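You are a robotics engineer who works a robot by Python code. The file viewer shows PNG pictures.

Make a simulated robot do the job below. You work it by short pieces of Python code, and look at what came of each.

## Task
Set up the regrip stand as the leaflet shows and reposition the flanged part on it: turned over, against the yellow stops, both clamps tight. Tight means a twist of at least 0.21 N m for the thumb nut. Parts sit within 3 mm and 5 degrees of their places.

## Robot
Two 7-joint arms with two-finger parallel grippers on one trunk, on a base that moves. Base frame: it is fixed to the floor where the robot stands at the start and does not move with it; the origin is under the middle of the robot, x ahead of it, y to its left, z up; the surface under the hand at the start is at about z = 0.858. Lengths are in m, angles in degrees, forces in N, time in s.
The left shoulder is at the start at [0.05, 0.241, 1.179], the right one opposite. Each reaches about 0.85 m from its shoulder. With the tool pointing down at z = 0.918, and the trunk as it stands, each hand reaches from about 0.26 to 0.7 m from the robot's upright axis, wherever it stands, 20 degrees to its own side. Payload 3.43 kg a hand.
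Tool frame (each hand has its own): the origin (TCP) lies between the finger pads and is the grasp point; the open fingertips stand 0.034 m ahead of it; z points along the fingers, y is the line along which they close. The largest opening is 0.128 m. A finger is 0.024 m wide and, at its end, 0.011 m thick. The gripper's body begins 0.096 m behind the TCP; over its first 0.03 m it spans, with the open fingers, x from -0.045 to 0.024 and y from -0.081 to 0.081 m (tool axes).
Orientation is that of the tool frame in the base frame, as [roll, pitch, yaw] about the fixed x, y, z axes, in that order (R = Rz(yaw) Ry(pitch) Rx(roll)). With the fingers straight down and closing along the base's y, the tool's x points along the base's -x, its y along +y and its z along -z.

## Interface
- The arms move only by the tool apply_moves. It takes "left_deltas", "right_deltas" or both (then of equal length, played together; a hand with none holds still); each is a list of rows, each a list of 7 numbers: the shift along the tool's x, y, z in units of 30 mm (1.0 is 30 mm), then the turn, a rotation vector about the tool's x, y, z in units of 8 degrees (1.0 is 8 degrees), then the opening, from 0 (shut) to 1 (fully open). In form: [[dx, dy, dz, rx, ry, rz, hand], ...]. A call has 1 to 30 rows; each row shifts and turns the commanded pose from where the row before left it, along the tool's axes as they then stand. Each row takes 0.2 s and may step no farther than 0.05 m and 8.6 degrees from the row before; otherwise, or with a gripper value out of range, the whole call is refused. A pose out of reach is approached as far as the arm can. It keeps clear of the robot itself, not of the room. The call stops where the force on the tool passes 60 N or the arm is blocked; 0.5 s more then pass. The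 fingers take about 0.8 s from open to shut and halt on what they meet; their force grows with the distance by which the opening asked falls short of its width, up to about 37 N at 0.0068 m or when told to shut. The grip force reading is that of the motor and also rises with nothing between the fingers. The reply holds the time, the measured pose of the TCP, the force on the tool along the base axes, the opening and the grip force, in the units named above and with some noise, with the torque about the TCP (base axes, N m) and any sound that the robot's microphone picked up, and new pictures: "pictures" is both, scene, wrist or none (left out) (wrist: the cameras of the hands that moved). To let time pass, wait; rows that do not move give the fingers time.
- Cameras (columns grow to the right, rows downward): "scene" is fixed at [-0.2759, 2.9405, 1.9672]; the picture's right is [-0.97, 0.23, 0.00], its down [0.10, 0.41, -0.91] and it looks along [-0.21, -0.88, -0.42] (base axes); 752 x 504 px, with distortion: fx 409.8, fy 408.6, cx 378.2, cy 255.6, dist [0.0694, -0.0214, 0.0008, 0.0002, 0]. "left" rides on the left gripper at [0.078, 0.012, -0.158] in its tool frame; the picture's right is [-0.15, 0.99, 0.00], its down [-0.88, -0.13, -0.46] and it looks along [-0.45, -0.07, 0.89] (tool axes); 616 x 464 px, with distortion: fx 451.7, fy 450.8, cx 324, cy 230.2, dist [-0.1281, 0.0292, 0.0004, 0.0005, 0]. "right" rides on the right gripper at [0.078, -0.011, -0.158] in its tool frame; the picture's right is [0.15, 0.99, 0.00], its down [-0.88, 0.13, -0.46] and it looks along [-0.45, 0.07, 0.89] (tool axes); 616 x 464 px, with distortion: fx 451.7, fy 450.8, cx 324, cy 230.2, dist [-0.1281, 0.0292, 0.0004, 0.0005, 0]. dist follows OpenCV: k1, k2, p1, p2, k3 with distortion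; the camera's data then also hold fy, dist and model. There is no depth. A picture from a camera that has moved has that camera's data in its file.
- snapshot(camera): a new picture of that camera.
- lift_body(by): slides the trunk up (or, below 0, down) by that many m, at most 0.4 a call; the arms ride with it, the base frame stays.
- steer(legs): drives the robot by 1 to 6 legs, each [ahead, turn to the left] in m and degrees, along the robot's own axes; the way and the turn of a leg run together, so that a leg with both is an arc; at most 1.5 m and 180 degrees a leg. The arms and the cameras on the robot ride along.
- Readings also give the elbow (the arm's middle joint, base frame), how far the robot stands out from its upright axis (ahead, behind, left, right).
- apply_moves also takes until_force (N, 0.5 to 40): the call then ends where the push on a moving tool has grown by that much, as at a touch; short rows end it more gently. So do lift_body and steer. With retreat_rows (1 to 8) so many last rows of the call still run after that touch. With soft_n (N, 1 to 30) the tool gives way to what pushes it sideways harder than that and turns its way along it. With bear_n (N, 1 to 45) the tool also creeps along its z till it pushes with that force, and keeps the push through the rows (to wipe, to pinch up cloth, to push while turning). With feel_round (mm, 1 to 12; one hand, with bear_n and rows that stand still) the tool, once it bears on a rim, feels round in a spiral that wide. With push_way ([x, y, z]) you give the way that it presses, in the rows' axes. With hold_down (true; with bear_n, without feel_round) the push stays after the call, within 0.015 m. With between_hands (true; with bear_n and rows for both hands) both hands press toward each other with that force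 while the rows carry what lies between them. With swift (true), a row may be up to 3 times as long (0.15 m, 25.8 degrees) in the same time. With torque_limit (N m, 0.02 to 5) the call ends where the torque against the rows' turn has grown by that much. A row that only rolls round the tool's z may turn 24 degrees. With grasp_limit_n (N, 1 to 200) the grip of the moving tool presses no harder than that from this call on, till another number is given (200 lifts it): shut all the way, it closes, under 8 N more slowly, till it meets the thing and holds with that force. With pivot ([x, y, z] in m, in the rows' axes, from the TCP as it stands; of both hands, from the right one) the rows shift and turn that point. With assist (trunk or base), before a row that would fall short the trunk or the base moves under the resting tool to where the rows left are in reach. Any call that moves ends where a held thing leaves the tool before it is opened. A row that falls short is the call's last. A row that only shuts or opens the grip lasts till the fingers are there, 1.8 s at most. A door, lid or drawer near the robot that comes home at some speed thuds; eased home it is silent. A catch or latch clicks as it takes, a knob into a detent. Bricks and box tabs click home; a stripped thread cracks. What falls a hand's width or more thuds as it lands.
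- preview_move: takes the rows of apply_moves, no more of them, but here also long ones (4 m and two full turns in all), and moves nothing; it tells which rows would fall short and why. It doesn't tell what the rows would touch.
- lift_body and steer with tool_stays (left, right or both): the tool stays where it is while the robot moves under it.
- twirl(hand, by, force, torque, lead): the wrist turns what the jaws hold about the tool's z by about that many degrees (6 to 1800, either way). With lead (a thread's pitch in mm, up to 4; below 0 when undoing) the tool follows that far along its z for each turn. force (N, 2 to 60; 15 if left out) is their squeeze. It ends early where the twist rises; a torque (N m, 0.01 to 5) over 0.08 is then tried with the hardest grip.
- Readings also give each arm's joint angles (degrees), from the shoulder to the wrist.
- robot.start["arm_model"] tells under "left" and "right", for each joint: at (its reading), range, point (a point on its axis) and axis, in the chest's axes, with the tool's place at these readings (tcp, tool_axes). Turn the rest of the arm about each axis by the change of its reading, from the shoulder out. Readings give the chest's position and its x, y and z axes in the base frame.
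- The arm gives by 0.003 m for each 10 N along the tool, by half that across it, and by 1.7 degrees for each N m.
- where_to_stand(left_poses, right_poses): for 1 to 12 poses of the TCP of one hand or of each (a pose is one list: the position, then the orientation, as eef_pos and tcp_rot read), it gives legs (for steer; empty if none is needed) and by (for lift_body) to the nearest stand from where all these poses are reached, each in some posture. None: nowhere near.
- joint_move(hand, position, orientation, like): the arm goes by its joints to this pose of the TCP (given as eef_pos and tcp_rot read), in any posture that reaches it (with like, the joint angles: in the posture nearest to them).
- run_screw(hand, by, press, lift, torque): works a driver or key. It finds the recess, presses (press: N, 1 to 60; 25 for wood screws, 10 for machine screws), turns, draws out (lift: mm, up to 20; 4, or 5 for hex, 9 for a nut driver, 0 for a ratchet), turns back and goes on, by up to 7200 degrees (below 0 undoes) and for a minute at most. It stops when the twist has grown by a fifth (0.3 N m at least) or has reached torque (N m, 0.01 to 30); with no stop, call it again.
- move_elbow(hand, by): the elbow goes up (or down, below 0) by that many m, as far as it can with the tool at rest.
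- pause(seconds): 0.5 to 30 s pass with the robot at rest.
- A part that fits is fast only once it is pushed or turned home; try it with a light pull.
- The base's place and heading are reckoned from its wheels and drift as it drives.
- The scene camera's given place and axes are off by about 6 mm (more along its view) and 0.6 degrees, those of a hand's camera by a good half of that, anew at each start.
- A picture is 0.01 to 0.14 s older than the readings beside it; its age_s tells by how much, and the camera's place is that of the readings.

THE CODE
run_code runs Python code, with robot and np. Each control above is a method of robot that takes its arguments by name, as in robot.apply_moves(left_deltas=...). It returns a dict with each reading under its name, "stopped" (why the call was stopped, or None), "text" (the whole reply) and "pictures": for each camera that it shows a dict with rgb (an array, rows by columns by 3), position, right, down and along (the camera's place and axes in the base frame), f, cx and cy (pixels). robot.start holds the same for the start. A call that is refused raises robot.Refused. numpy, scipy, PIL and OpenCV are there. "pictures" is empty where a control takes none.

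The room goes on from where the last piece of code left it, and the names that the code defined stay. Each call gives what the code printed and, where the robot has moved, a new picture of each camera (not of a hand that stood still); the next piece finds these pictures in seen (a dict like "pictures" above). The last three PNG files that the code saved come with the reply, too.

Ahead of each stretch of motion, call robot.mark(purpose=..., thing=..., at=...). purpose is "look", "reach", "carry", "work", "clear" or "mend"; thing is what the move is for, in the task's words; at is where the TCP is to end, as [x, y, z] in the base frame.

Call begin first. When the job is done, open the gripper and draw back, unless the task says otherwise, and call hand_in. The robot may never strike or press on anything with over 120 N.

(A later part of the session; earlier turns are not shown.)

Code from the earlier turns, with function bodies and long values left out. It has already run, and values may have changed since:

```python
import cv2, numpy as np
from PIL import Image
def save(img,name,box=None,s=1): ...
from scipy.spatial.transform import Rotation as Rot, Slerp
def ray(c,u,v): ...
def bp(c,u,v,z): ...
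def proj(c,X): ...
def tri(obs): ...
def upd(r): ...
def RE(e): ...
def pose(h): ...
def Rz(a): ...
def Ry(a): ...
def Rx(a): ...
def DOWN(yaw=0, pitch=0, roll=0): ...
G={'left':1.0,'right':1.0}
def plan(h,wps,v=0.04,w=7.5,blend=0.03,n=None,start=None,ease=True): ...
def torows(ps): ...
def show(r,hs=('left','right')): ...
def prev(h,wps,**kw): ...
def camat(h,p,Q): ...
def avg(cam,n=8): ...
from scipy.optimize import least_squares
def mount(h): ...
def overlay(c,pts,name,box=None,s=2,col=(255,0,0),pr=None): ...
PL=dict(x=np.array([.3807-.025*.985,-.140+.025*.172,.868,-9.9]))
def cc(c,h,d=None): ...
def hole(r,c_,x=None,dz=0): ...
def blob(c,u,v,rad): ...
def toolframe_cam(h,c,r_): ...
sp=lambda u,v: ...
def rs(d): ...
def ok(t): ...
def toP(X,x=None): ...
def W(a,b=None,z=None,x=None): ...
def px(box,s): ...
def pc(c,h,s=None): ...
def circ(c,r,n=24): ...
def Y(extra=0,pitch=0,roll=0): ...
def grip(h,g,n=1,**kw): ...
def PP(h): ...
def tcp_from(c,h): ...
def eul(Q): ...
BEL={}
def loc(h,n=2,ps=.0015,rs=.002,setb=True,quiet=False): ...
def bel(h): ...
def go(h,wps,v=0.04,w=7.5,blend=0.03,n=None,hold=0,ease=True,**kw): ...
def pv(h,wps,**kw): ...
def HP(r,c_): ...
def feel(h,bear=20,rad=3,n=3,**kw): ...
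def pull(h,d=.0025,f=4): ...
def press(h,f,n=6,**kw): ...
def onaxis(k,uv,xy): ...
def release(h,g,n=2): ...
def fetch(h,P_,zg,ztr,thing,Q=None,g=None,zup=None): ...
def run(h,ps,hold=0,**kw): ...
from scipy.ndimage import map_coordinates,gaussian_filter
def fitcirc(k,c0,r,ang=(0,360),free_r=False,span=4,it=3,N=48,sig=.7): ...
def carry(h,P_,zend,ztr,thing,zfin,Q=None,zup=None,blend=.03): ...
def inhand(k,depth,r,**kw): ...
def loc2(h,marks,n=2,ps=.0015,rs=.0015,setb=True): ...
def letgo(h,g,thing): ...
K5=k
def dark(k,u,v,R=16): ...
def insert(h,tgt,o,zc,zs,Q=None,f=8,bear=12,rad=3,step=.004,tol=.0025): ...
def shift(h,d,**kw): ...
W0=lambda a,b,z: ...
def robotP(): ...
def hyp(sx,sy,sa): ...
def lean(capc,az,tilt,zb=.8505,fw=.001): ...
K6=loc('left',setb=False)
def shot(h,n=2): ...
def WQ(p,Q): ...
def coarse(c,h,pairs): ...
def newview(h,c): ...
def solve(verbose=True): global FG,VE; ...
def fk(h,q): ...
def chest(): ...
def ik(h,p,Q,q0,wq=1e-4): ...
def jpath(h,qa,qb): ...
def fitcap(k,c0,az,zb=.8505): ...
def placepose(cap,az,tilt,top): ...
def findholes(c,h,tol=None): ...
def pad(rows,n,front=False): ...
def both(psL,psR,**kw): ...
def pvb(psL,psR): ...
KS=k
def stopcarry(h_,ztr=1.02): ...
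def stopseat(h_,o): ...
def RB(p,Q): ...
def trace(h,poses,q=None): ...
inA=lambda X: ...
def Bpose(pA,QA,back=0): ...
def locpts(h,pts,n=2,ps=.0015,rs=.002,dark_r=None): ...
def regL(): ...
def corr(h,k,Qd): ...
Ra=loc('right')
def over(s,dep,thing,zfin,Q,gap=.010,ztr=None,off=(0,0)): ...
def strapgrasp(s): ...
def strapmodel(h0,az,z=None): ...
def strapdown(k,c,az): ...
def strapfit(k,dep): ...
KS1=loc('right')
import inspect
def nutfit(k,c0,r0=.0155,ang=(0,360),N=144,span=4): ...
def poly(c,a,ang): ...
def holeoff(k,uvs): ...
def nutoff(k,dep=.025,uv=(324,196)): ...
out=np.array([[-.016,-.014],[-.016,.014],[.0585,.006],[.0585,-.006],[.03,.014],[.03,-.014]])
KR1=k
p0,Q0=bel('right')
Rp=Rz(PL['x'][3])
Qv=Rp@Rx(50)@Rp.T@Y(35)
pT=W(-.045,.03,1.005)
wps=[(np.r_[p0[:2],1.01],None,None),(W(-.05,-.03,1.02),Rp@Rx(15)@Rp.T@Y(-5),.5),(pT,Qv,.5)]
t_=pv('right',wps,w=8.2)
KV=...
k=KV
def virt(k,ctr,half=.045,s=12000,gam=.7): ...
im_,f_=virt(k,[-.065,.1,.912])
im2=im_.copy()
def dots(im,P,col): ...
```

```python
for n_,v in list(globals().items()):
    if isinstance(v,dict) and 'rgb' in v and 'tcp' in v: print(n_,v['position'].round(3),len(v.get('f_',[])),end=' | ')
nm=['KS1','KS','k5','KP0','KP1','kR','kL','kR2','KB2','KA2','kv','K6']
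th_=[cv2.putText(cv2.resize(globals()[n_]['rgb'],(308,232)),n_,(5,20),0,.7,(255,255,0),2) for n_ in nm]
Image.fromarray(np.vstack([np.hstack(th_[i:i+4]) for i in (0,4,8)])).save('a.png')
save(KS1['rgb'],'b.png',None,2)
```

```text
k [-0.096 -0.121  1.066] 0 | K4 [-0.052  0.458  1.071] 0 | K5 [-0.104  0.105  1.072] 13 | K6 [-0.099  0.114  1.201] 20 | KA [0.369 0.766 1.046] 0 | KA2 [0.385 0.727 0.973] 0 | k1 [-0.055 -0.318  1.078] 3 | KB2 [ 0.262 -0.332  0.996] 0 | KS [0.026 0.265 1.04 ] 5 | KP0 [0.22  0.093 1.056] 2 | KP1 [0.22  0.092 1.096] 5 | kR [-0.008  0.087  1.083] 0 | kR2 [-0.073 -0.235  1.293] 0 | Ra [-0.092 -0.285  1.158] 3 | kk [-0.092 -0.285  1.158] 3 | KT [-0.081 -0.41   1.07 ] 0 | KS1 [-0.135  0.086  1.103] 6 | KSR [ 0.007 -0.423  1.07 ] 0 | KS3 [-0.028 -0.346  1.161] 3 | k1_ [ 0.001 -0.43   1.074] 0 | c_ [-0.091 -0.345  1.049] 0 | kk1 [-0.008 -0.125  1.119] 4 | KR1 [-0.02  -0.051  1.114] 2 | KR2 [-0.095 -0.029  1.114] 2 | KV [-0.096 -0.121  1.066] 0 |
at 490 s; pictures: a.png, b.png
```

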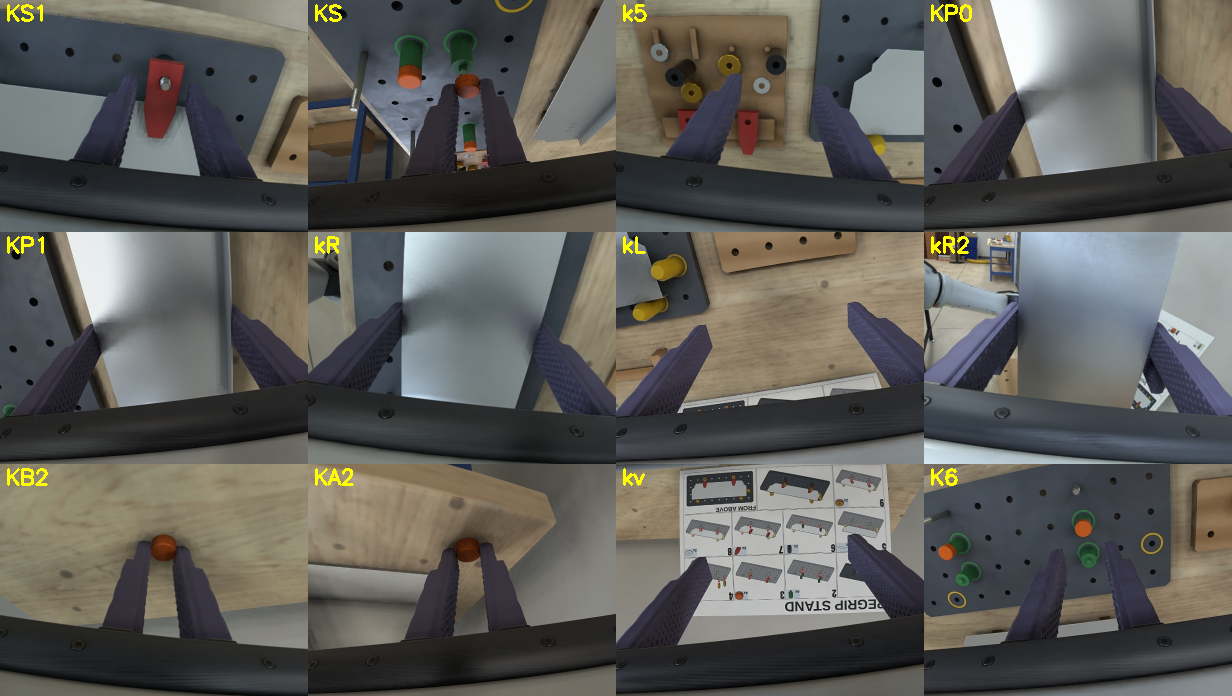

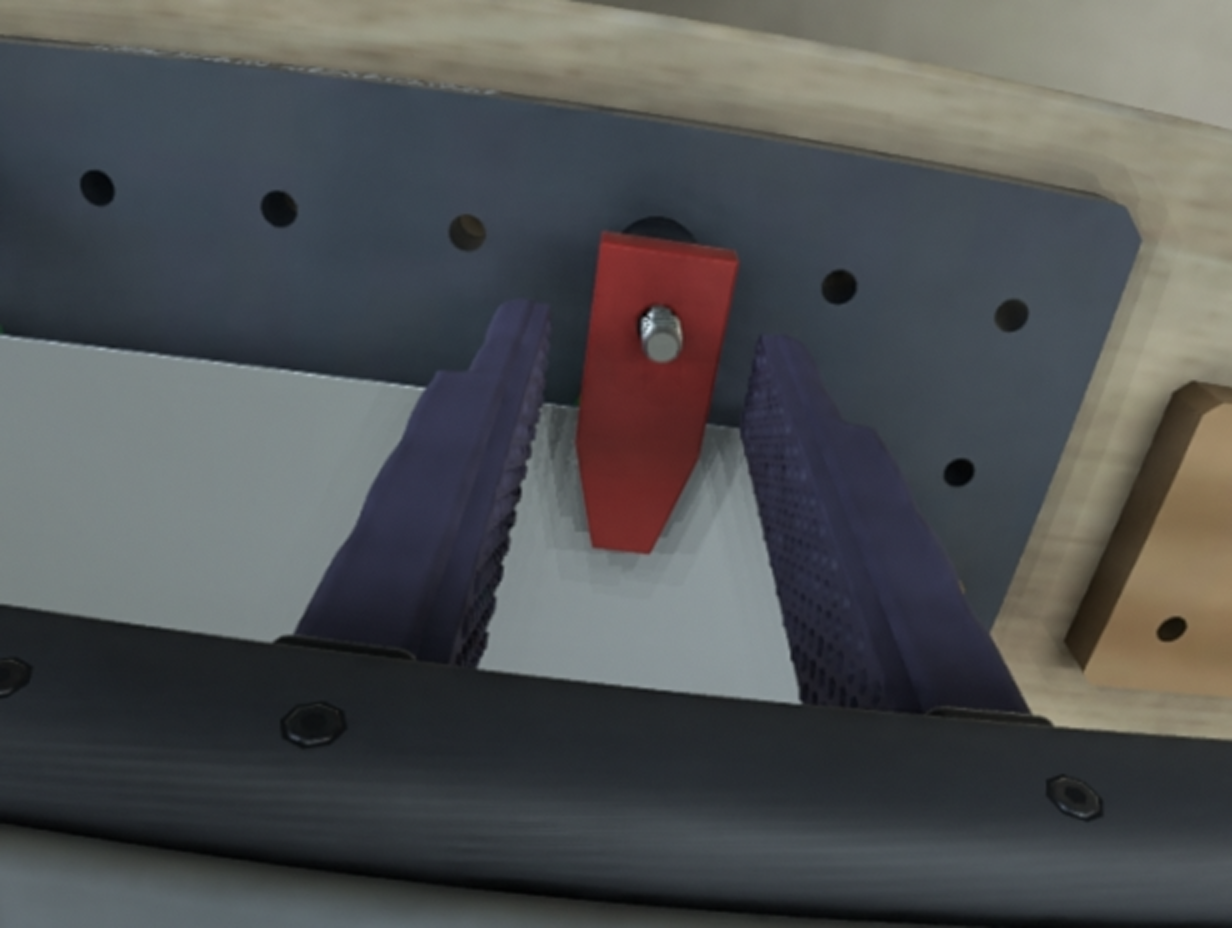

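```python
def edgepts(k,ys,x0=-.049,z=.912,span=.004):
    img=gaussian_filter(k['rgb'].astype(float).mean(2),.6);out=[]
    for y in ys:
        s=np.arange(-span,span,.00005);P=np.stack([x0+s,0*s+y,0*s+z],1);uv=proj(k,P)
        if ((P[0]-k['position'])@k['along']<0.05) or uv.min()<4 or uv[:,0].max()>611 or uv[:,1].max()>320: continue
        acc=0
        for dy in (-.001,0,.001):
            u2=proj(k,P+[0,dy,0]);acc=acc+map_coordinates(img,[u2[:,1],u2[:,0]],order=3)
        g=np.gradient(acc/3);j=g.argmax()
        c0=k['rgb'][int(uv[-1,1]),int(uv[-1,0])].astype(int);c1=k['rgb'][int(uv[0,1]),int(uv[0,0])].astype(int)
        if c0.mean()-c1.mean()>20 and np.ptp(c0)<30 and c1[1]>=c1[0]: out.append((y,x0+s[j]))
    return np.array(out)
ys=np.arange(-.16,.161,.02)
for n_ in ('KS1','kk1','KR1','KR2','KV','kk','KS3'):
    k_=globals()[n_];E=edgepts(k_,ys)
    sl=(-.049-k_['position'][0])/(k_['position'][2]-.912)
    print(n_,'slope',round(sl,3),len(k_['f_']),' '.join('%d:%.1f'%(round(y*1e3),x*1e3) for y,x in E))
# reconstructed camera of the picture after tightening the left nut
def mkcam(tcp,e):
    Q=Rot.from_euler('xyz',e,degrees=True).as_matrix();M=Q@KR1['Q'].T;c=dict(KR1)
    c['position']=np.array(tcp)+M@(KR1['position']-KR1['tcp'])
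    for n_ in('right','down','along'):c[n_]=M@KR1[n_]
    c['tcp']=np.array(tcp);c['Q']=Q;return c
KLt=mkcam([-.075,.1,.9609],[179.87,.03,29.77]);print(KLt['position'],(-.049-KLt['position'][0])/(KLt['position'][2]-.912))
for uv in ((258.4,55.8),(334.6,114),(396.8,162)): print(np.array(bp(KLt,uv[0],uv[1],.912)).ravel())
print(np.array(bp(KLt,249.4,90.6,.868)).ravel())
```

```text
KS1 slope 0.45 6 -40:-48.9 -20:-48.9 0:-49.0 20:-49.1 40:-49.2 80:-49.3 120:-49.5
kk1 slope -0.2 4 -160:-49.0 -140:-49.0 -120:-49.1 -80:-49.2 -60:-49.3 -40:-49.3 -20:-49.4 0:-49.5 20:-49.6 40:-49.7 60:-49.8
KR1 slope -0.145 2 -160:-47.6 -140:-47.7 -80:-47.8 -60:-47.8 -40:-47.8 -20:-47.9
KR2 slope 0.227 2 -160:-49.5 -140:-49.6 -80:-49.8 -60:-49.8 -40:-49.9 -20:-49.9
KV slope 0.305 0 0:-48.4 20:-48.5 40:-48.6 60:-48.7 80:-48.6
kk slope 0.173 3 -160:-48.3 -140:-48.7
KS3 slope -0.083 3 
[-0.0183  0.1471  1.1147] -0.1512393226987888
[-0.0502  0.1549  0.912 ]
[-0.05    0.1132  0.912 ]
[-0.0495  0.0759  0.912 ]
[-0.0749  0.15    0.868 ]
at 490 s; pictures: none, as the robot has not moved
```

```python
A=np.array(bp(KS1,563.8,103.7,.868)).ravel();B=np.array(bp(KS1,570.3,119.7,.868)).ravel();print(A,B)
for uv in ((300,51),(500,91),(520,242.0)): print(np.array(bp(KS1,uv[0],uv[1],.868)).ravel())
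save(np.clip(255*(KV['rgb']/255.)**.6,0,255).astype(np.uint8),'a.png',(200,0,420,160),6)
# green ring radius from an early registered picture
for r0 in (.015,.0175,.02):
    print(r0,fitcirc(K5,[-.025,.1,.868],r0,free_r=True,ang=(120,240),span=2),fitcirc(K6,[-.025,.1,.868],r0,free_r=True,ang=(120,240),span=2))
```

```text
[-0.1096  0.2229  0.868 ] [-0.1019  0.2298  0.868 ]
[-0.1124  0.0804  0.868 ]
[-0.1096  0.1857  0.868 ]
[-0.0247  0.227   0.868 ]
0.015 (array([-0.0247,  0.1   ,  0.868 ]), np.float64(0.014570950849858266), 0.12562055726219232, 48) (array([-0.025,  0.1  ,  0.868]), np.float64(0.014266583544763598), 0.004103237336028688, 48)
0.0175 (array([-0.0249,  0.1   ,  0.868 ]), np.float64(0.017419117531905795), 0.12334608668263755, 48) (array([-0.0248,  0.1   ,  0.868 ]), np.float64(0.017495433560811027), 0.1180404661226105, 48)
Traceback (most recent call last):
  File "code155", line 6, in <module>
    print(r0,fitcirc(K5,[-.025,.1,.868],r0,free_r=True,ang=(120,240),span=2),fitcirc(K6,[-.025,.1,.868],r0,free_r=True,ang=(120,240),span=2))
                                                                             ~~~~~~~^^^^^^^^^^^^^^^^^^^^^^^^^^^^^^^^^^^^^^^^^^^^^^^^^^^^^^^^
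  File "code28", line 13, in fitcirc
    so=least_squares(f,np.r_[c[:2],r],x_scale=.001,loss='cauchy',f_scale=.4);c[:2]=so.x[:2]
  File "code28", line 12, in <lambda>
    f=lambda x:((proj(k,np.r_[x[:2],c[2]]+(x[2] if free_r else r)*Ug)-E)*n_).sum(1)
                 ~~~~^^^^^^^^^^^^^^^^^^^^^^^^^^^^^^^^^^^^^^^^^^^^^^^^
  File "code2", line 14, in proj
    return cv2.projectPoints(Y.astype(float),np.zeros(3),np.zeros(3),K,np.array(c['dist'],float))[0][:,0]
           ~~~~~~~~~~~~~~~~~~~~~~~~~~~~~~~~~~~~~~~~~~~~~~~~~~~~~~~~~~~~~~~~~~~~~~~~~~~~~~~~~~~~~~~~~^^^^^
TypeError: 'NoneType' object is not subscriptable
at 490 s; pictures: a.png
```

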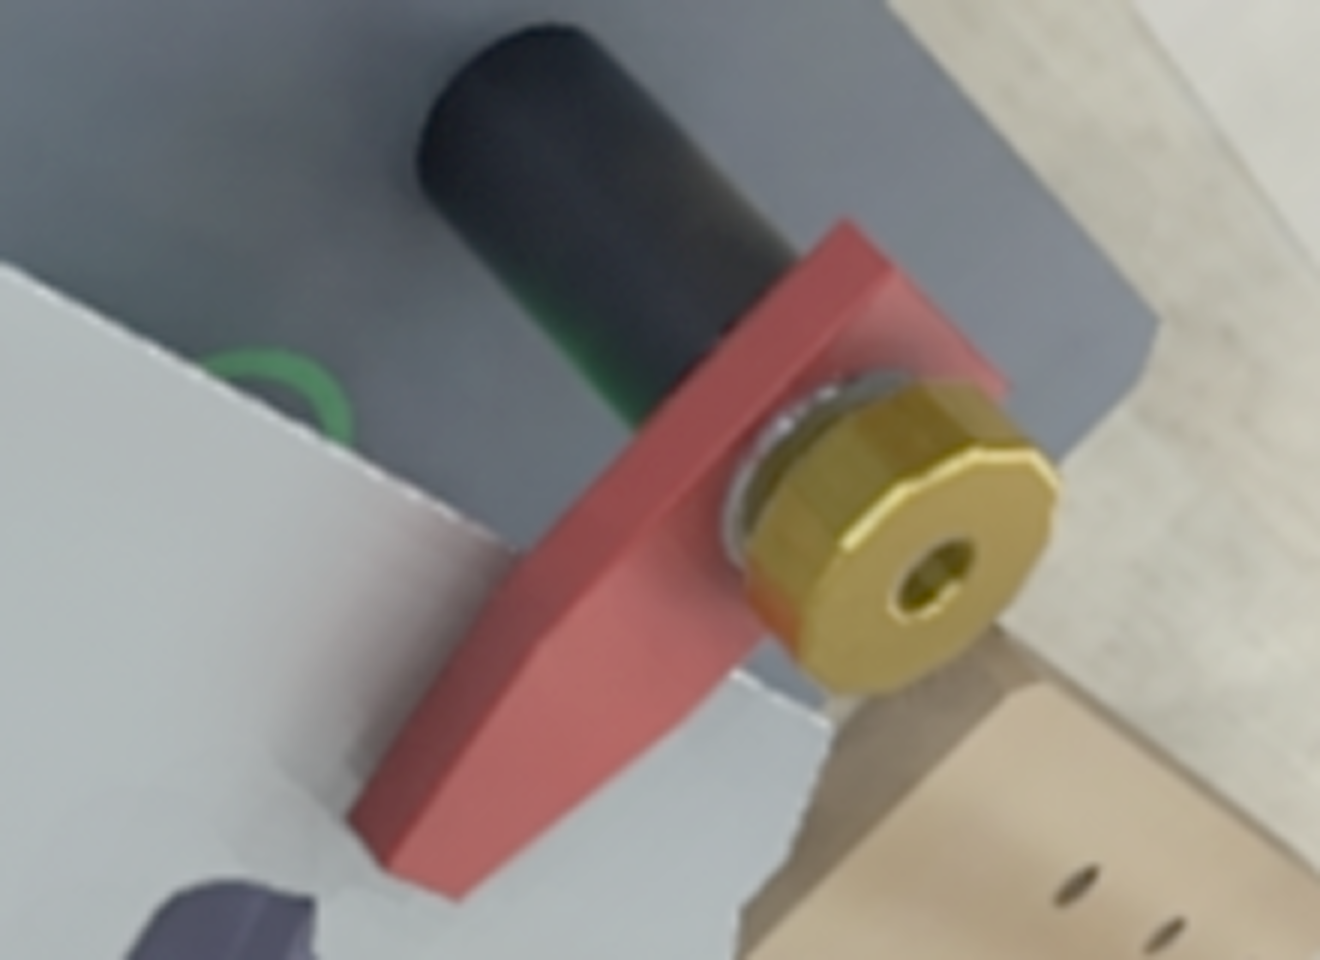

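```python
def tweak(k,e):
    c=dict(k);M=Rot.from_rotvec(e[3:]).as_matrix();c['position']=k['position']+e[:3]
    for n_ in('right','down','along'):c[n_]=M@k[n_]
    return c
cp=lambda u,v:np.array([200+(u+.5)/6-.5,(v+.5)/6-.5])
cr,rr,er,n=fitcirc(KV,[-.025,.1,.868],.0175,ang=(140,220),span=3);print('ring',cr,er)
ringP=np.array([[-.025+.0175*np.cos(t),.1+.0175*np.sin(t),.868] for t in np.radians([150,180,210])])
ringuv=proj(KV,ringP-[-.025,.1,.868]+cr)
Pk=np.array([[-.1098,.2225,.868],[-.102,.23,.868],[-.05,.1549,.9126]]);Uk=np.array([cp(1160,320),cp(1138,383),cp(830,725)])
E=edgepts(KV,np.arange(0,.081,.02));Euv=proj(KV,np.array([[x,y,.912] for y,x in E]))
def resid(e):
    c=tweak(KV,e);r1=(proj(c,Pk)-Uk).ravel()/.7;r2=(proj(c,ringP)-ringuv).ravel()/.6
    r3=[(np.array(bp(c,u,v,.9126)).ravel()[0]-(-.0493-.004*y))/.0003 for (u,v),(y,x) in zip(Euv,E)]
    return np.r_[r1,r2,r3,e[:3]/.0015,e[3:]/.003]
so=least_squares(resid,np.zeros(6),x_scale=.001);print(so.x,so.fun.round(1));KVr=tweak(KV,so.x)
def onplane_y(c,uv,y):
    a=c['position'];b=np.array(bp(c,uv[0],uv[1],.9)).ravel();return a+(b-a)*(y-a[1])/(b[1]-a[1])
print('rear right bottom',onplane_y(KVr,cp(849,216),.0863),'top',onplane_y(KVr,cp(897,268),.0863))
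print('rear left top',onplane_y(KVr,cp(1010,387),.1140))
print('nose right bottom',onplane_y(KVr,cp(346,821),.091),'top',onplane_y(KVr,cp(386,866),.091))
print('nose left top',onplane_y(KVr,cp(457,901),.1045))
for z in (.868,.870):print('sleeve base',fitcirc(KVr,[-.075,.1,z],.0115,ang=(195,345),free_r=True,span=3))
for z in (.938,.94):print('nut top',nutfit(KVr,[-.075,.1,z],.0146))
print('strap yaw pts in KLt',[np.array(bp(KLt,u,v,.9225)).ravel() for u,v in ((399.5,71.2),(423.3,93.2),(278.2,189))])
```

```text
ring [-0.0241  0.1001  0.868 ] 0.0036813684439818617
[-0.0005 -0.0005  0.0002  0.0007  0.001   0.0011] [ 0.3  0.6  0.2  0.1  0.5 -0.6 -0.2 -0.1 -0.1 -0.1 -0.1 -0.2 -0.1 -0.  -0.1 -0.3  0.1 -0.3 -0.3  0.1  0.2  0.3  0.4]
rear right bottom [-0.0923  0.0863  0.9161] top [-0.0921  0.0863  0.9236]
rear left top [-0.0914  0.114   0.9235]
nose right bottom [-0.0182  0.091   0.9167] top [-0.0187  0.091   0.9237]
nose left top [-0.0177  0.1045  0.9238]
sleeve base (array([-0.0747,  0.1003,  0.868 ]), np.float64(0.011868548492132237), 0.022155738702636624, 48)
sleeve base (array([-0.0749,  0.098 ,  0.87  ]), np.float64(0.011724778692280068), 0.05753008625677512, 48)
nut top (array([-0.0746,  0.1022,  0.938 ]), np.float64(0.014465024871667675), np.float64(-10.99953323270644), np.float64(0.22522966358166485))
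nut top (array([-0.0747,  0.0997,  0.94  ]), np.float64(0.014598945694643923), np.float64(-7.091924491344493), np.float64(0.2558044644715074))
strap yaw pts in KLt [array([-0.0177,  0.1052,  0.9225]), array([-0.0181,  0.0913,  0.9225]), array([-0.0912,  0.1137,  0.9225])]
at 490 s; pictures: none, as the robot has not moved
```

```python
def crop(k_,P,h=45,s=6,gam=.55):
    uv=proj(k_,np.array([P]))[0].astype(int);u=int(np.clip(uv[0],h,616-h));v=int(np.clip(uv[1],h,464-h))
    im=np.clip(255*(k_['rgb'][v-h:v+h,u-h:u+h]/255.)**gam,0,255).astype(np.uint8);return cv2.resize(im,None,fx=s,fy=s,interpolation=cv2.INTER_CUBIC)
save(np.clip(255*(Ra['rgb']/255.)**.55,0,255).astype(np.uint8),'a.png',(60,70,360,290),4)
Image.fromarray(np.hstack([crop(KS,[-.075,.1,.91],h=80,s=4),crop(KS1,[-.07,.1,.925],h=40,s=8,gam=.8)])).save('b.png')
Image.fromarray(np.hstack([crop(K5,[-.075,.1,.90],h=40,s=8,gam=.8),crop(K6,[-.075,-.1,.90],h=40,s=8,gam=.8)])).save('c.png')
```

```text
at 490 s; pictures: a.png, b.png, c.png
```

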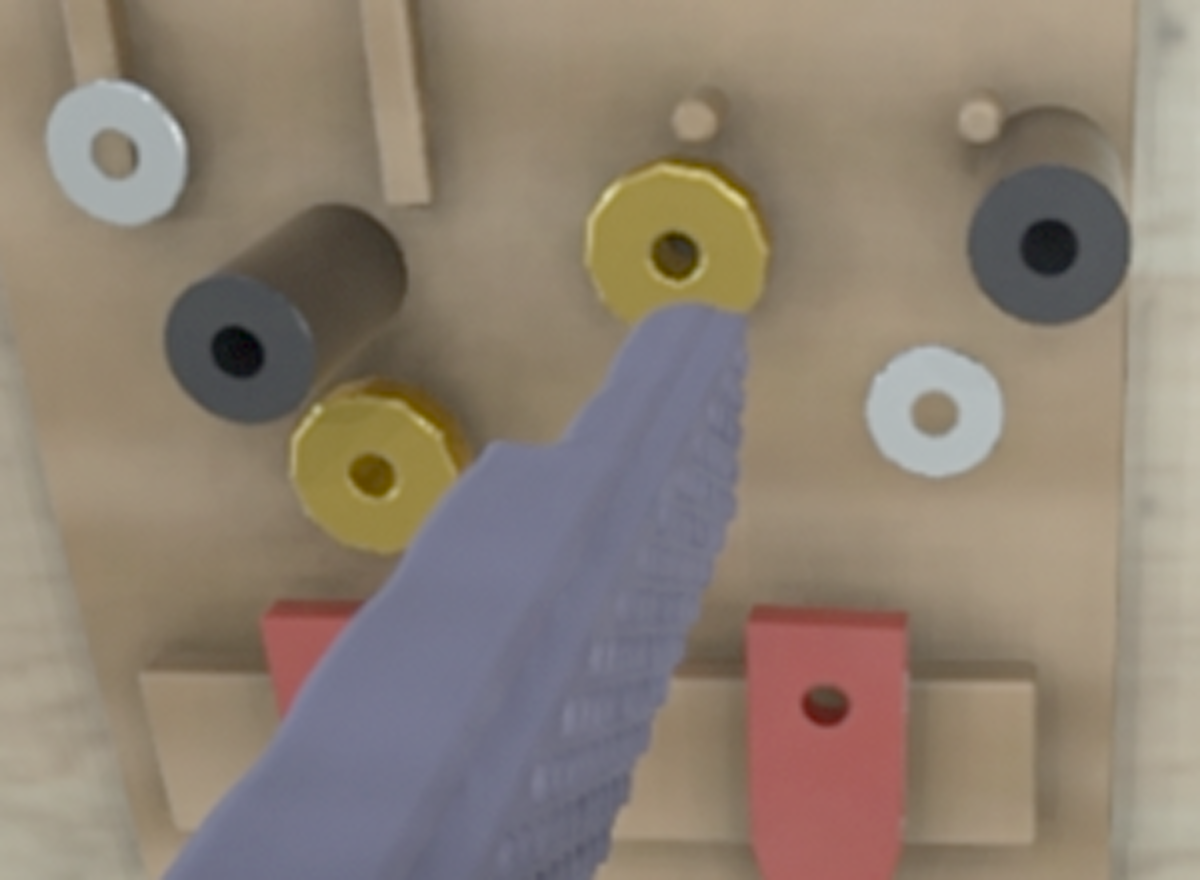

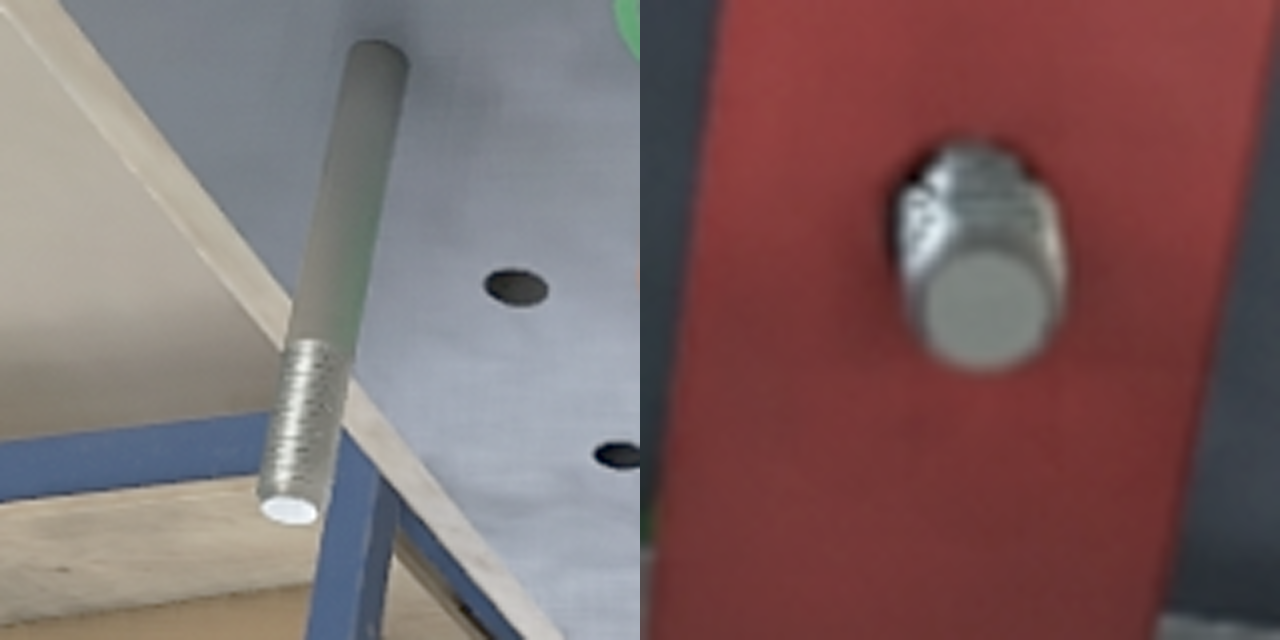

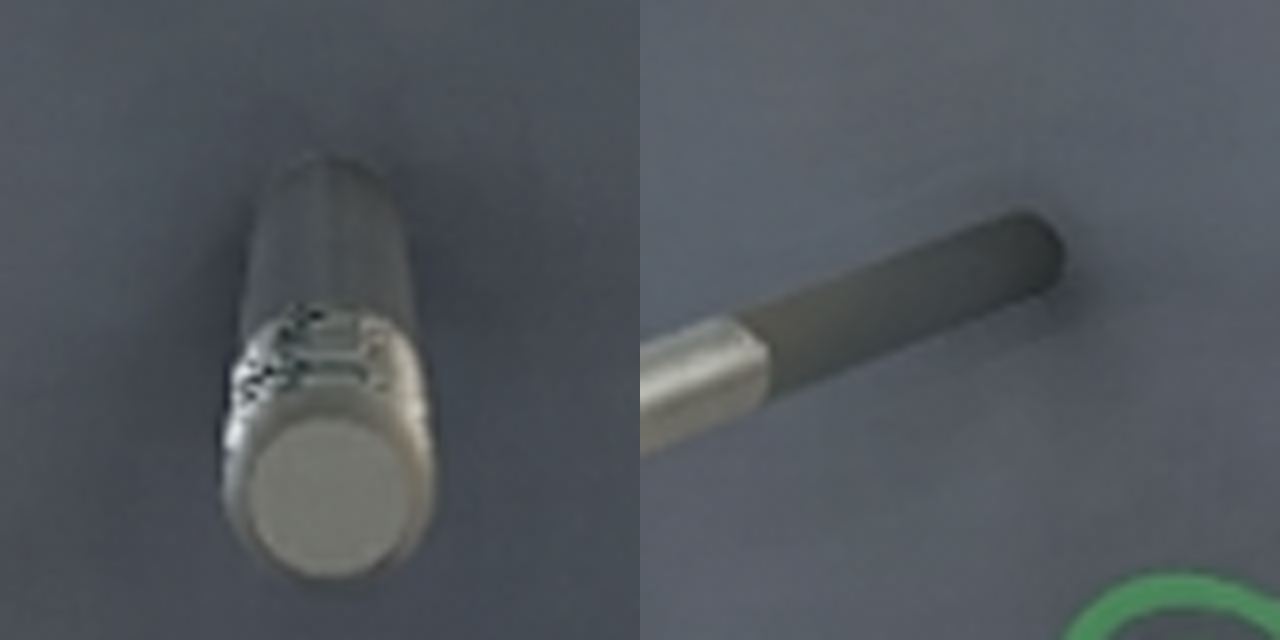

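```python
im_,f_=virt(KS,[-.075,.1,.903],half=.04,s=12000,gam=.8)
for z in (.868,.905,.910,.915,.920,.935):
    for u,v in f_(np.array(circ([-.075,.1,z],.004,12))): cv2.circle(im_,(int(round(u)),int(round(v))),1,(255,0,0),-1)
    u,v=f_(np.array([[-.075,.1,z]]))[0];cv2.putText(im_,str(z),(int(u)+70,int(v)),0,.6,(255,255,0),1)
Image.fromarray(im_).save('a.png')
# sleeve heights on the tray
for top,base in (((60+240/4,70+349/4),(60+341/4,70+270/4)),((60+1049/4,70+245/4),(60+1050/4,70+173/4))):
    for z in (.900,.902,.904,.906):
        ct=fitcirc(Ra,np.array(bp(Ra,*top,z)).ravel(),.012,free_r=True,span=3);print(z,ct[0],round(ct[1],5),end=' | ')
    print();print('  base',fitcirc(Ra,np.array(bp(Ra,*base,.858)).ravel(),.012,ang=(90,200) if top[0]<200 else (130,230),span=3))
```

```text
0.9 [-0.0071 -0.4069  0.9   ] 0.01199 | 0.902 [-0.0078 -0.406   0.902 ] 0.01189 | 0.904 [-0.0084 -0.405   0.904 ] 0.0118 | 0.906 [-0.0091 -0.4041  0.906 ] 0.0117 | 
  base (array([-0.0076, -0.406 ,  0.858 ]), 0.012, 0.12357591872636872, 48)
0.9 [-0.0231 -0.284   0.9   ] 0.01197 | 0.902 [-0.0236 -0.2841  0.902 ] 0.01187 | 0.904 [-0.0241 -0.2841  0.904 ] 0.01179 | 0.906 [-0.0247 -0.2841  0.906 ] 0.01169 | 
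  base (array([-0.0237, -0.284 ,  0.858 ]), 0.012, 0.02878251070281729, 48)
at 490 s; pictures: a.png
```

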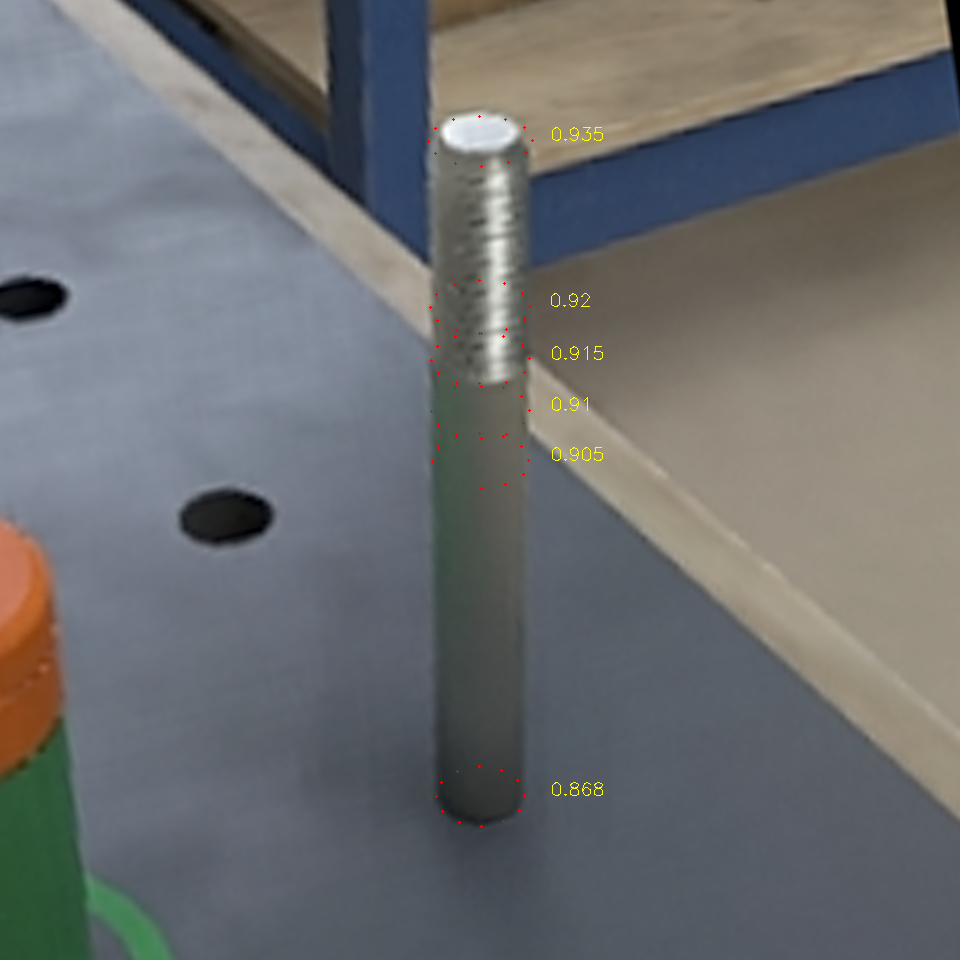

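```python
BEL['right']=(W(-.045,.03,1.005),Qv)
robot.mark(purpose='mend',thing='left thumb nut',at=W(-.075,.1,.9625).tolist())
wps=[(W(-.06,.06,1.015),Y(-30),.047/.128),(W(-.075,.1,1.0),Y(-127),None),(W(-.075,.1,.9635),None,None)]
t_=pv('right',wps,w=8.2);print(t_,len(plan('right',wps,w=8.2,start=bel('right'))))
if 'every row' in t_:
    r=go('right',wps,w=8.2,hold=1)
    k=loc('right');print(k['tcp']);KM0=k
    res,o=nutoff(k,dep=k['tcp'][2]-.9398,uv=proj(k,np.array([[-.075,.1,.9398]]))[0])
    overlay(k,poly(*res[:3]),'a.png',(220,70,480,280),4)
```

```text
every row is in reach 25
t 494.8 stopped: None
  right [0.318, -0.0156, 0.9649] [179.9, 0.0, 42.7] F [-0.7, -0.2, 0.1] T [-0.01, -0.03, -0.01] w 0.0474 gf 0.2 q [93.5, 13.3, -89.9, 113.4, -86.5, 89.6, 49.8]
  > right joints allow a turn about the tool's z of: [120.0, -220.0]
  read(plate) [-0.0746  0.1002  0.9649]
right holes 1 e [0. 0. 0. 0. 0. 0.] 
  tcp(plate) [-0.0743  0.1026  0.9637] [179.91   0.04  52.8 ] cam-read [-0.0743  0.1026  0.9637] bel [-0.075   0.1     0.9635]
[-0.0743  0.1026  0.9637]
nut (array([-0.0749,  0.1021,  0.9398]), np.float64(0.01430647229978902), np.float64(-3.3176232862387316), np.float64(0.14115657334865406)) tool offset [-0.0007 -0.0002  0.0239] hole [-0.0011 -0.0007  0.0239]
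at 495 s; pictures: scene, right, a.png
```

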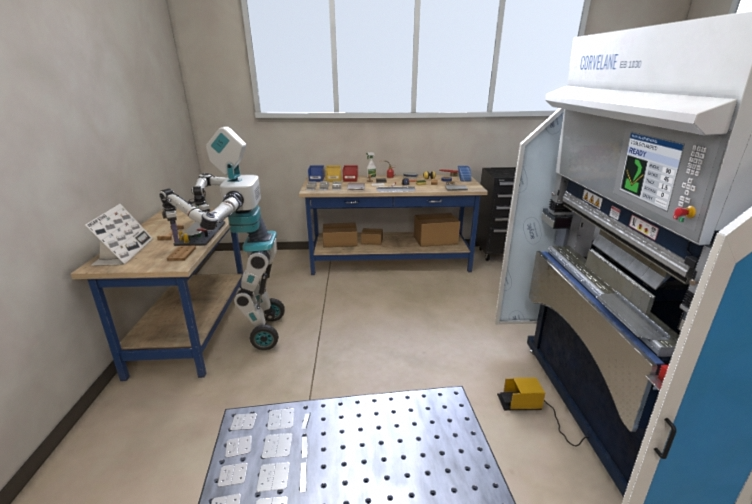

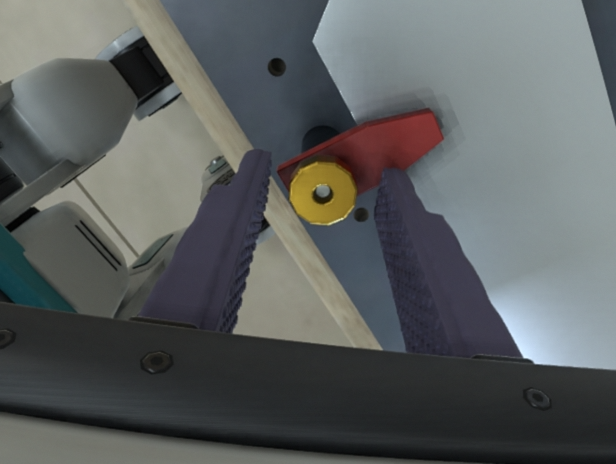

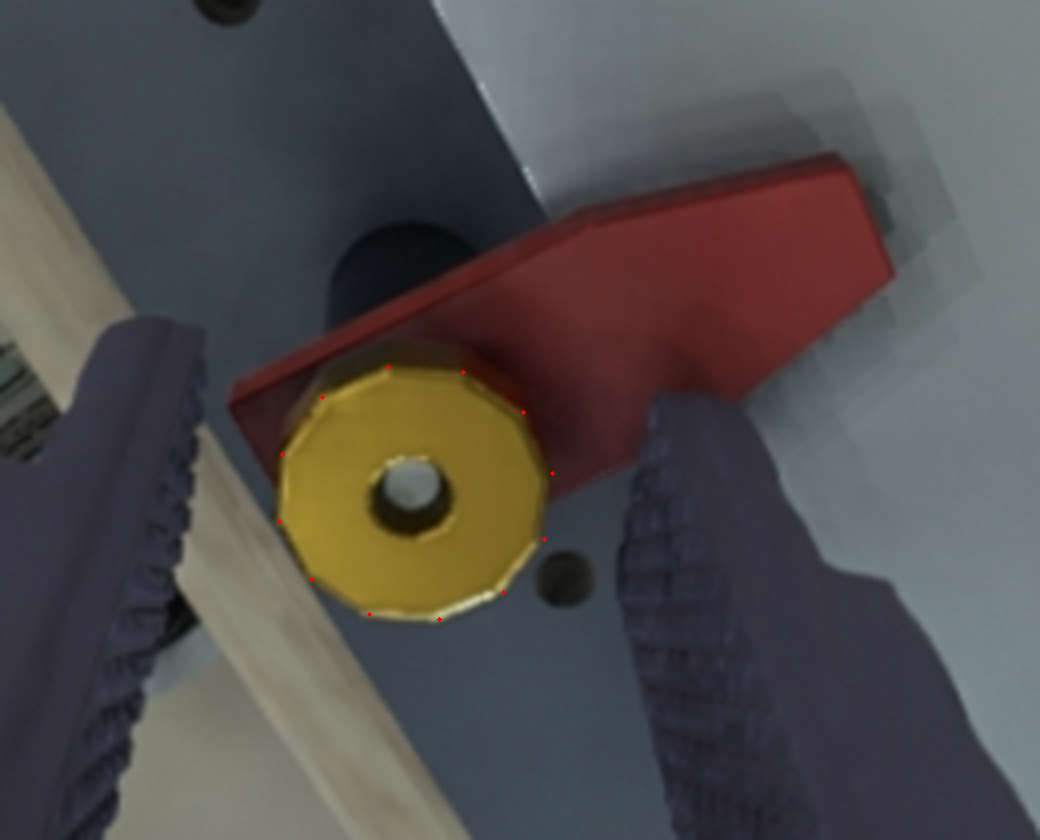

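```python
g=G['right']
rows=[[-.0005/.03,-.0002/.03,.001/.03,0,0,-3.9/8,.036/.128],[0,0,0,0,0,0,0]]
r=upd(robot.apply_moves(right_deltas=rows));G['right']=0;BEL.pop('right',None);show(r,('right',))
rows=[[0,0,0,0,0,-a/8,0] for a in (5,8,10,14,20,22,22,15,7)]
r=upd(robot.apply_moves(right_deltas=rows,torque_limit=.9));show(r,('right',));print(PP('right'))
k=loc('right');print(k['tcp']);KM1=k
res,o=nutoff(k,dep=k['tcp'][2]-.940,uv=proj(k,np.array([[-.075,.1,.940]]))[0])
overlay(k,poly(*res[:3])+[[x-.075,y+.1,.9235] for x,y in out],'a.png',(220,90,440,310),5,col=(0,255,0))
```

```text
t 495.9 stopped: None
  right [0.3183, -0.0155, 0.9641] [180.0, 0.1, 46.8] F [-0.8, 1.9, 0.8] T [0.01, 0.03, -0.02] w 0.0288 gf 37.0 q [93.3, 13.4, -89.9, 113.5, -86.6, 89.6, 45.8]
  > right joints allow a turn about the tool's z of: [170.0, -210.0]
t 498.1 stopped: None
  right [0.3182, -0.0159, 0.9644] [179.9, -0.4, 169.8] F [-4.1, 2.1, 0.9] T [0.03, 0.03, -0.04] w 0.0268 gf 37.2 q [90.8, 13.5, -87.6, 113.4, -88.0, 92.0, -77.2]
  > right joints allow a turn about the tool's z of: [250.0, -90.0]
[-0.0744  0.1     0.9644]
right holes 6 e [ 0.0008  0.0003 -0.0002 -0.0001  0.0002  0.0001] 
  tcp(plate) [-0.0746  0.1001  0.9639] [-179.98   -0.26  179.8 ] cam-read [-0.0747  0.0993  0.9635] bel None
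[-0.0746  0.1001  0.9639]
nut (array([-0.0748,  0.1   ,  0.94  ]), np.float64(0.014384556004932991), np.float64(8.95814764488194), np.float64(0.12202372140998533)) tool offset [ 0.0001 -0.0001  0.0239] hole [ 0.0003 -0.0002  0.0239]
at 498 s; pictures: scene, right, a.png
```

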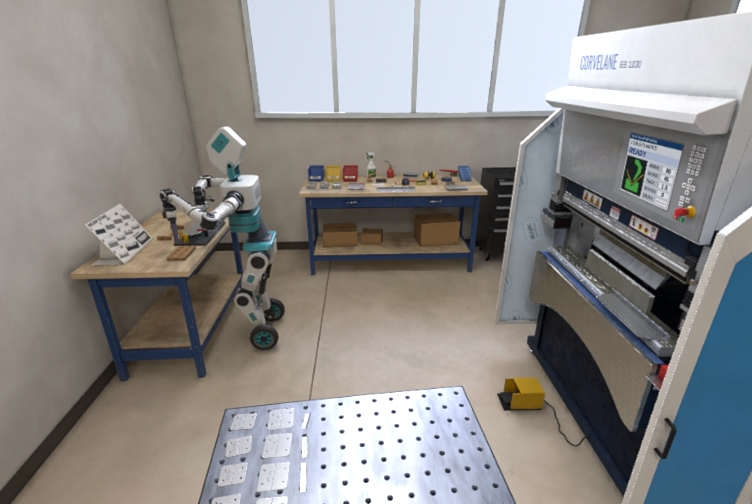

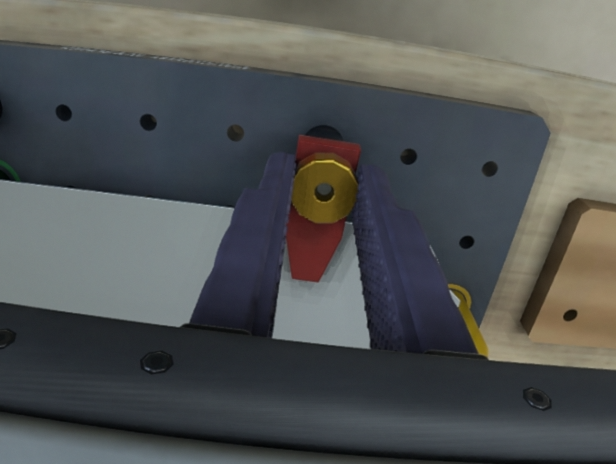

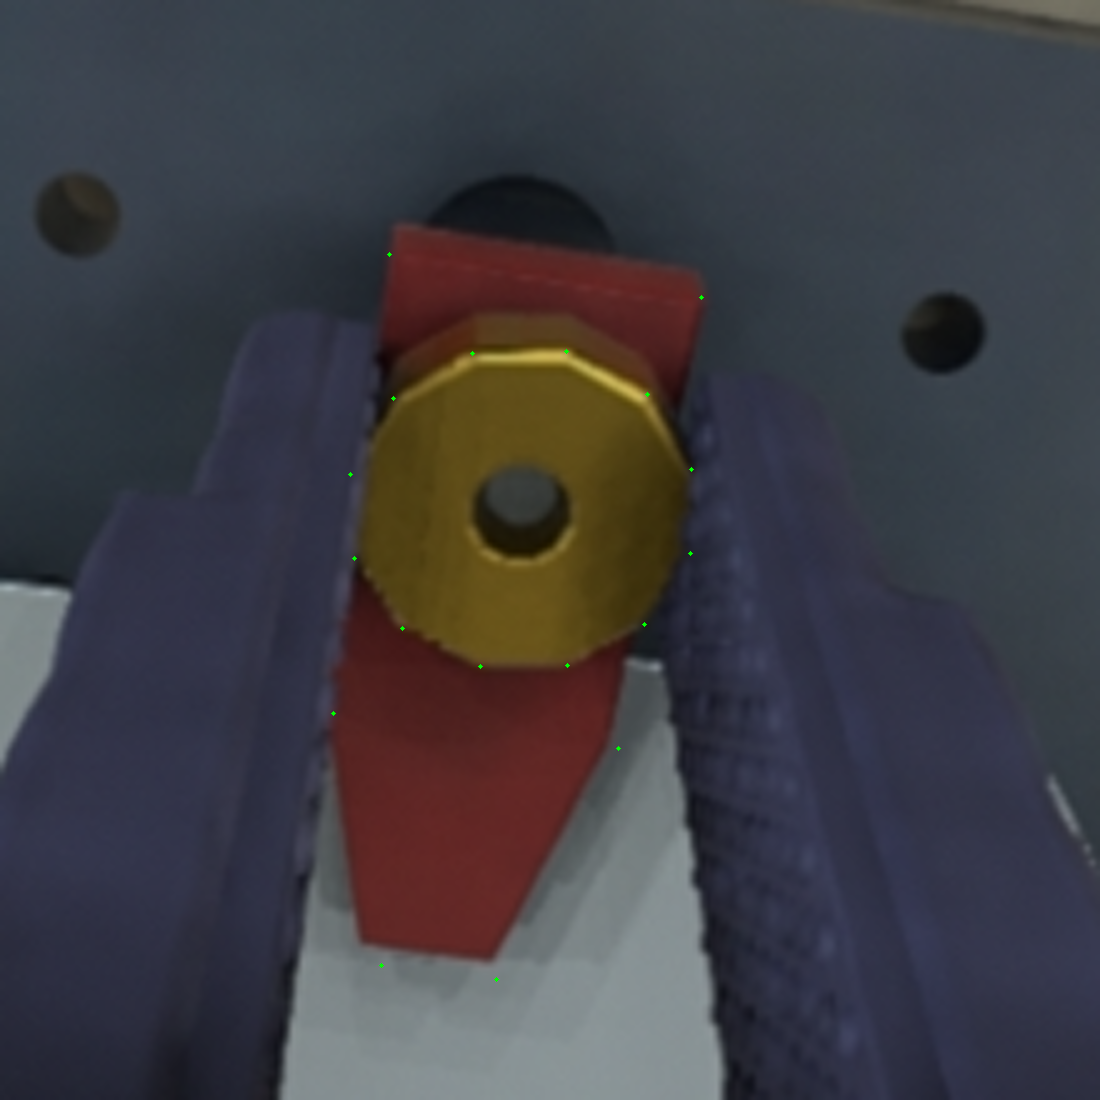

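```python
robot.mark(purpose='mend',thing='left red strap',at=W(-.0535,.1,.948).tolist())
go2=.040/.128
grip('right',go2)
BEL.pop('right',None);k=loc('right',quiet=True)
p0,Q0=bel('right')
r=run('right',[(p0,Q0,go2),(W(-.065,.1,.961),Y(),go2),(W(-.055,.1,.955),Y(),go2),(W(-.0535,.1,.951),Y(),go2),(W(-.0535,.1,.951),Y(),go2)])
k=loc('right');print(k['tcp']);KM2=k
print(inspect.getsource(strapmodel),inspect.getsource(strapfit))
overlay(k,[[x-.075,y+.1,.9235] for x,y in out],'a.png',(220,60,440,290),5,col=(0,255,0))
```

```text
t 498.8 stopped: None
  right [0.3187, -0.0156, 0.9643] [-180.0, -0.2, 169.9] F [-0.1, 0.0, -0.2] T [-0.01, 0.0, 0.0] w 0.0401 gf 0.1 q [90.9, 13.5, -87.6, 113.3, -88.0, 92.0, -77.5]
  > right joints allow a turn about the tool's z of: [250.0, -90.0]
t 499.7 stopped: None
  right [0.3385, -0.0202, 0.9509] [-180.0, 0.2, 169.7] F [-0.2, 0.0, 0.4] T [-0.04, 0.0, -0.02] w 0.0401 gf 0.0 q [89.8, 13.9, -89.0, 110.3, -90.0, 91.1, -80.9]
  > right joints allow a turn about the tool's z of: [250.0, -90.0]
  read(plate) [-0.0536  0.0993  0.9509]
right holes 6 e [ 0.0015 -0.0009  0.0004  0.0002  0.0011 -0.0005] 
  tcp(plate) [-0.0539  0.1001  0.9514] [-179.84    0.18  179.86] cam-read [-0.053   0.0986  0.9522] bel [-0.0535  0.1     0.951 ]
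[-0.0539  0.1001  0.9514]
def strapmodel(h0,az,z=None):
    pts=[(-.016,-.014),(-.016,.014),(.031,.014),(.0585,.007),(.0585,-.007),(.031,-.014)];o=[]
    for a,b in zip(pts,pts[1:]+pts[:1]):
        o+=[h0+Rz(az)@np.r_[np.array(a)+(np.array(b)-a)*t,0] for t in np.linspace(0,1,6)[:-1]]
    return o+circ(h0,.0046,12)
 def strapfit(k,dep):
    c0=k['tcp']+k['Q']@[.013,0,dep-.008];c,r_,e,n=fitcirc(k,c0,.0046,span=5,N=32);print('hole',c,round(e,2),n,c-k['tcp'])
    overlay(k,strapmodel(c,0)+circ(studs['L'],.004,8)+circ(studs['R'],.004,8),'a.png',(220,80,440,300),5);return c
at 500 s; pictures: scene, right, a.png
```

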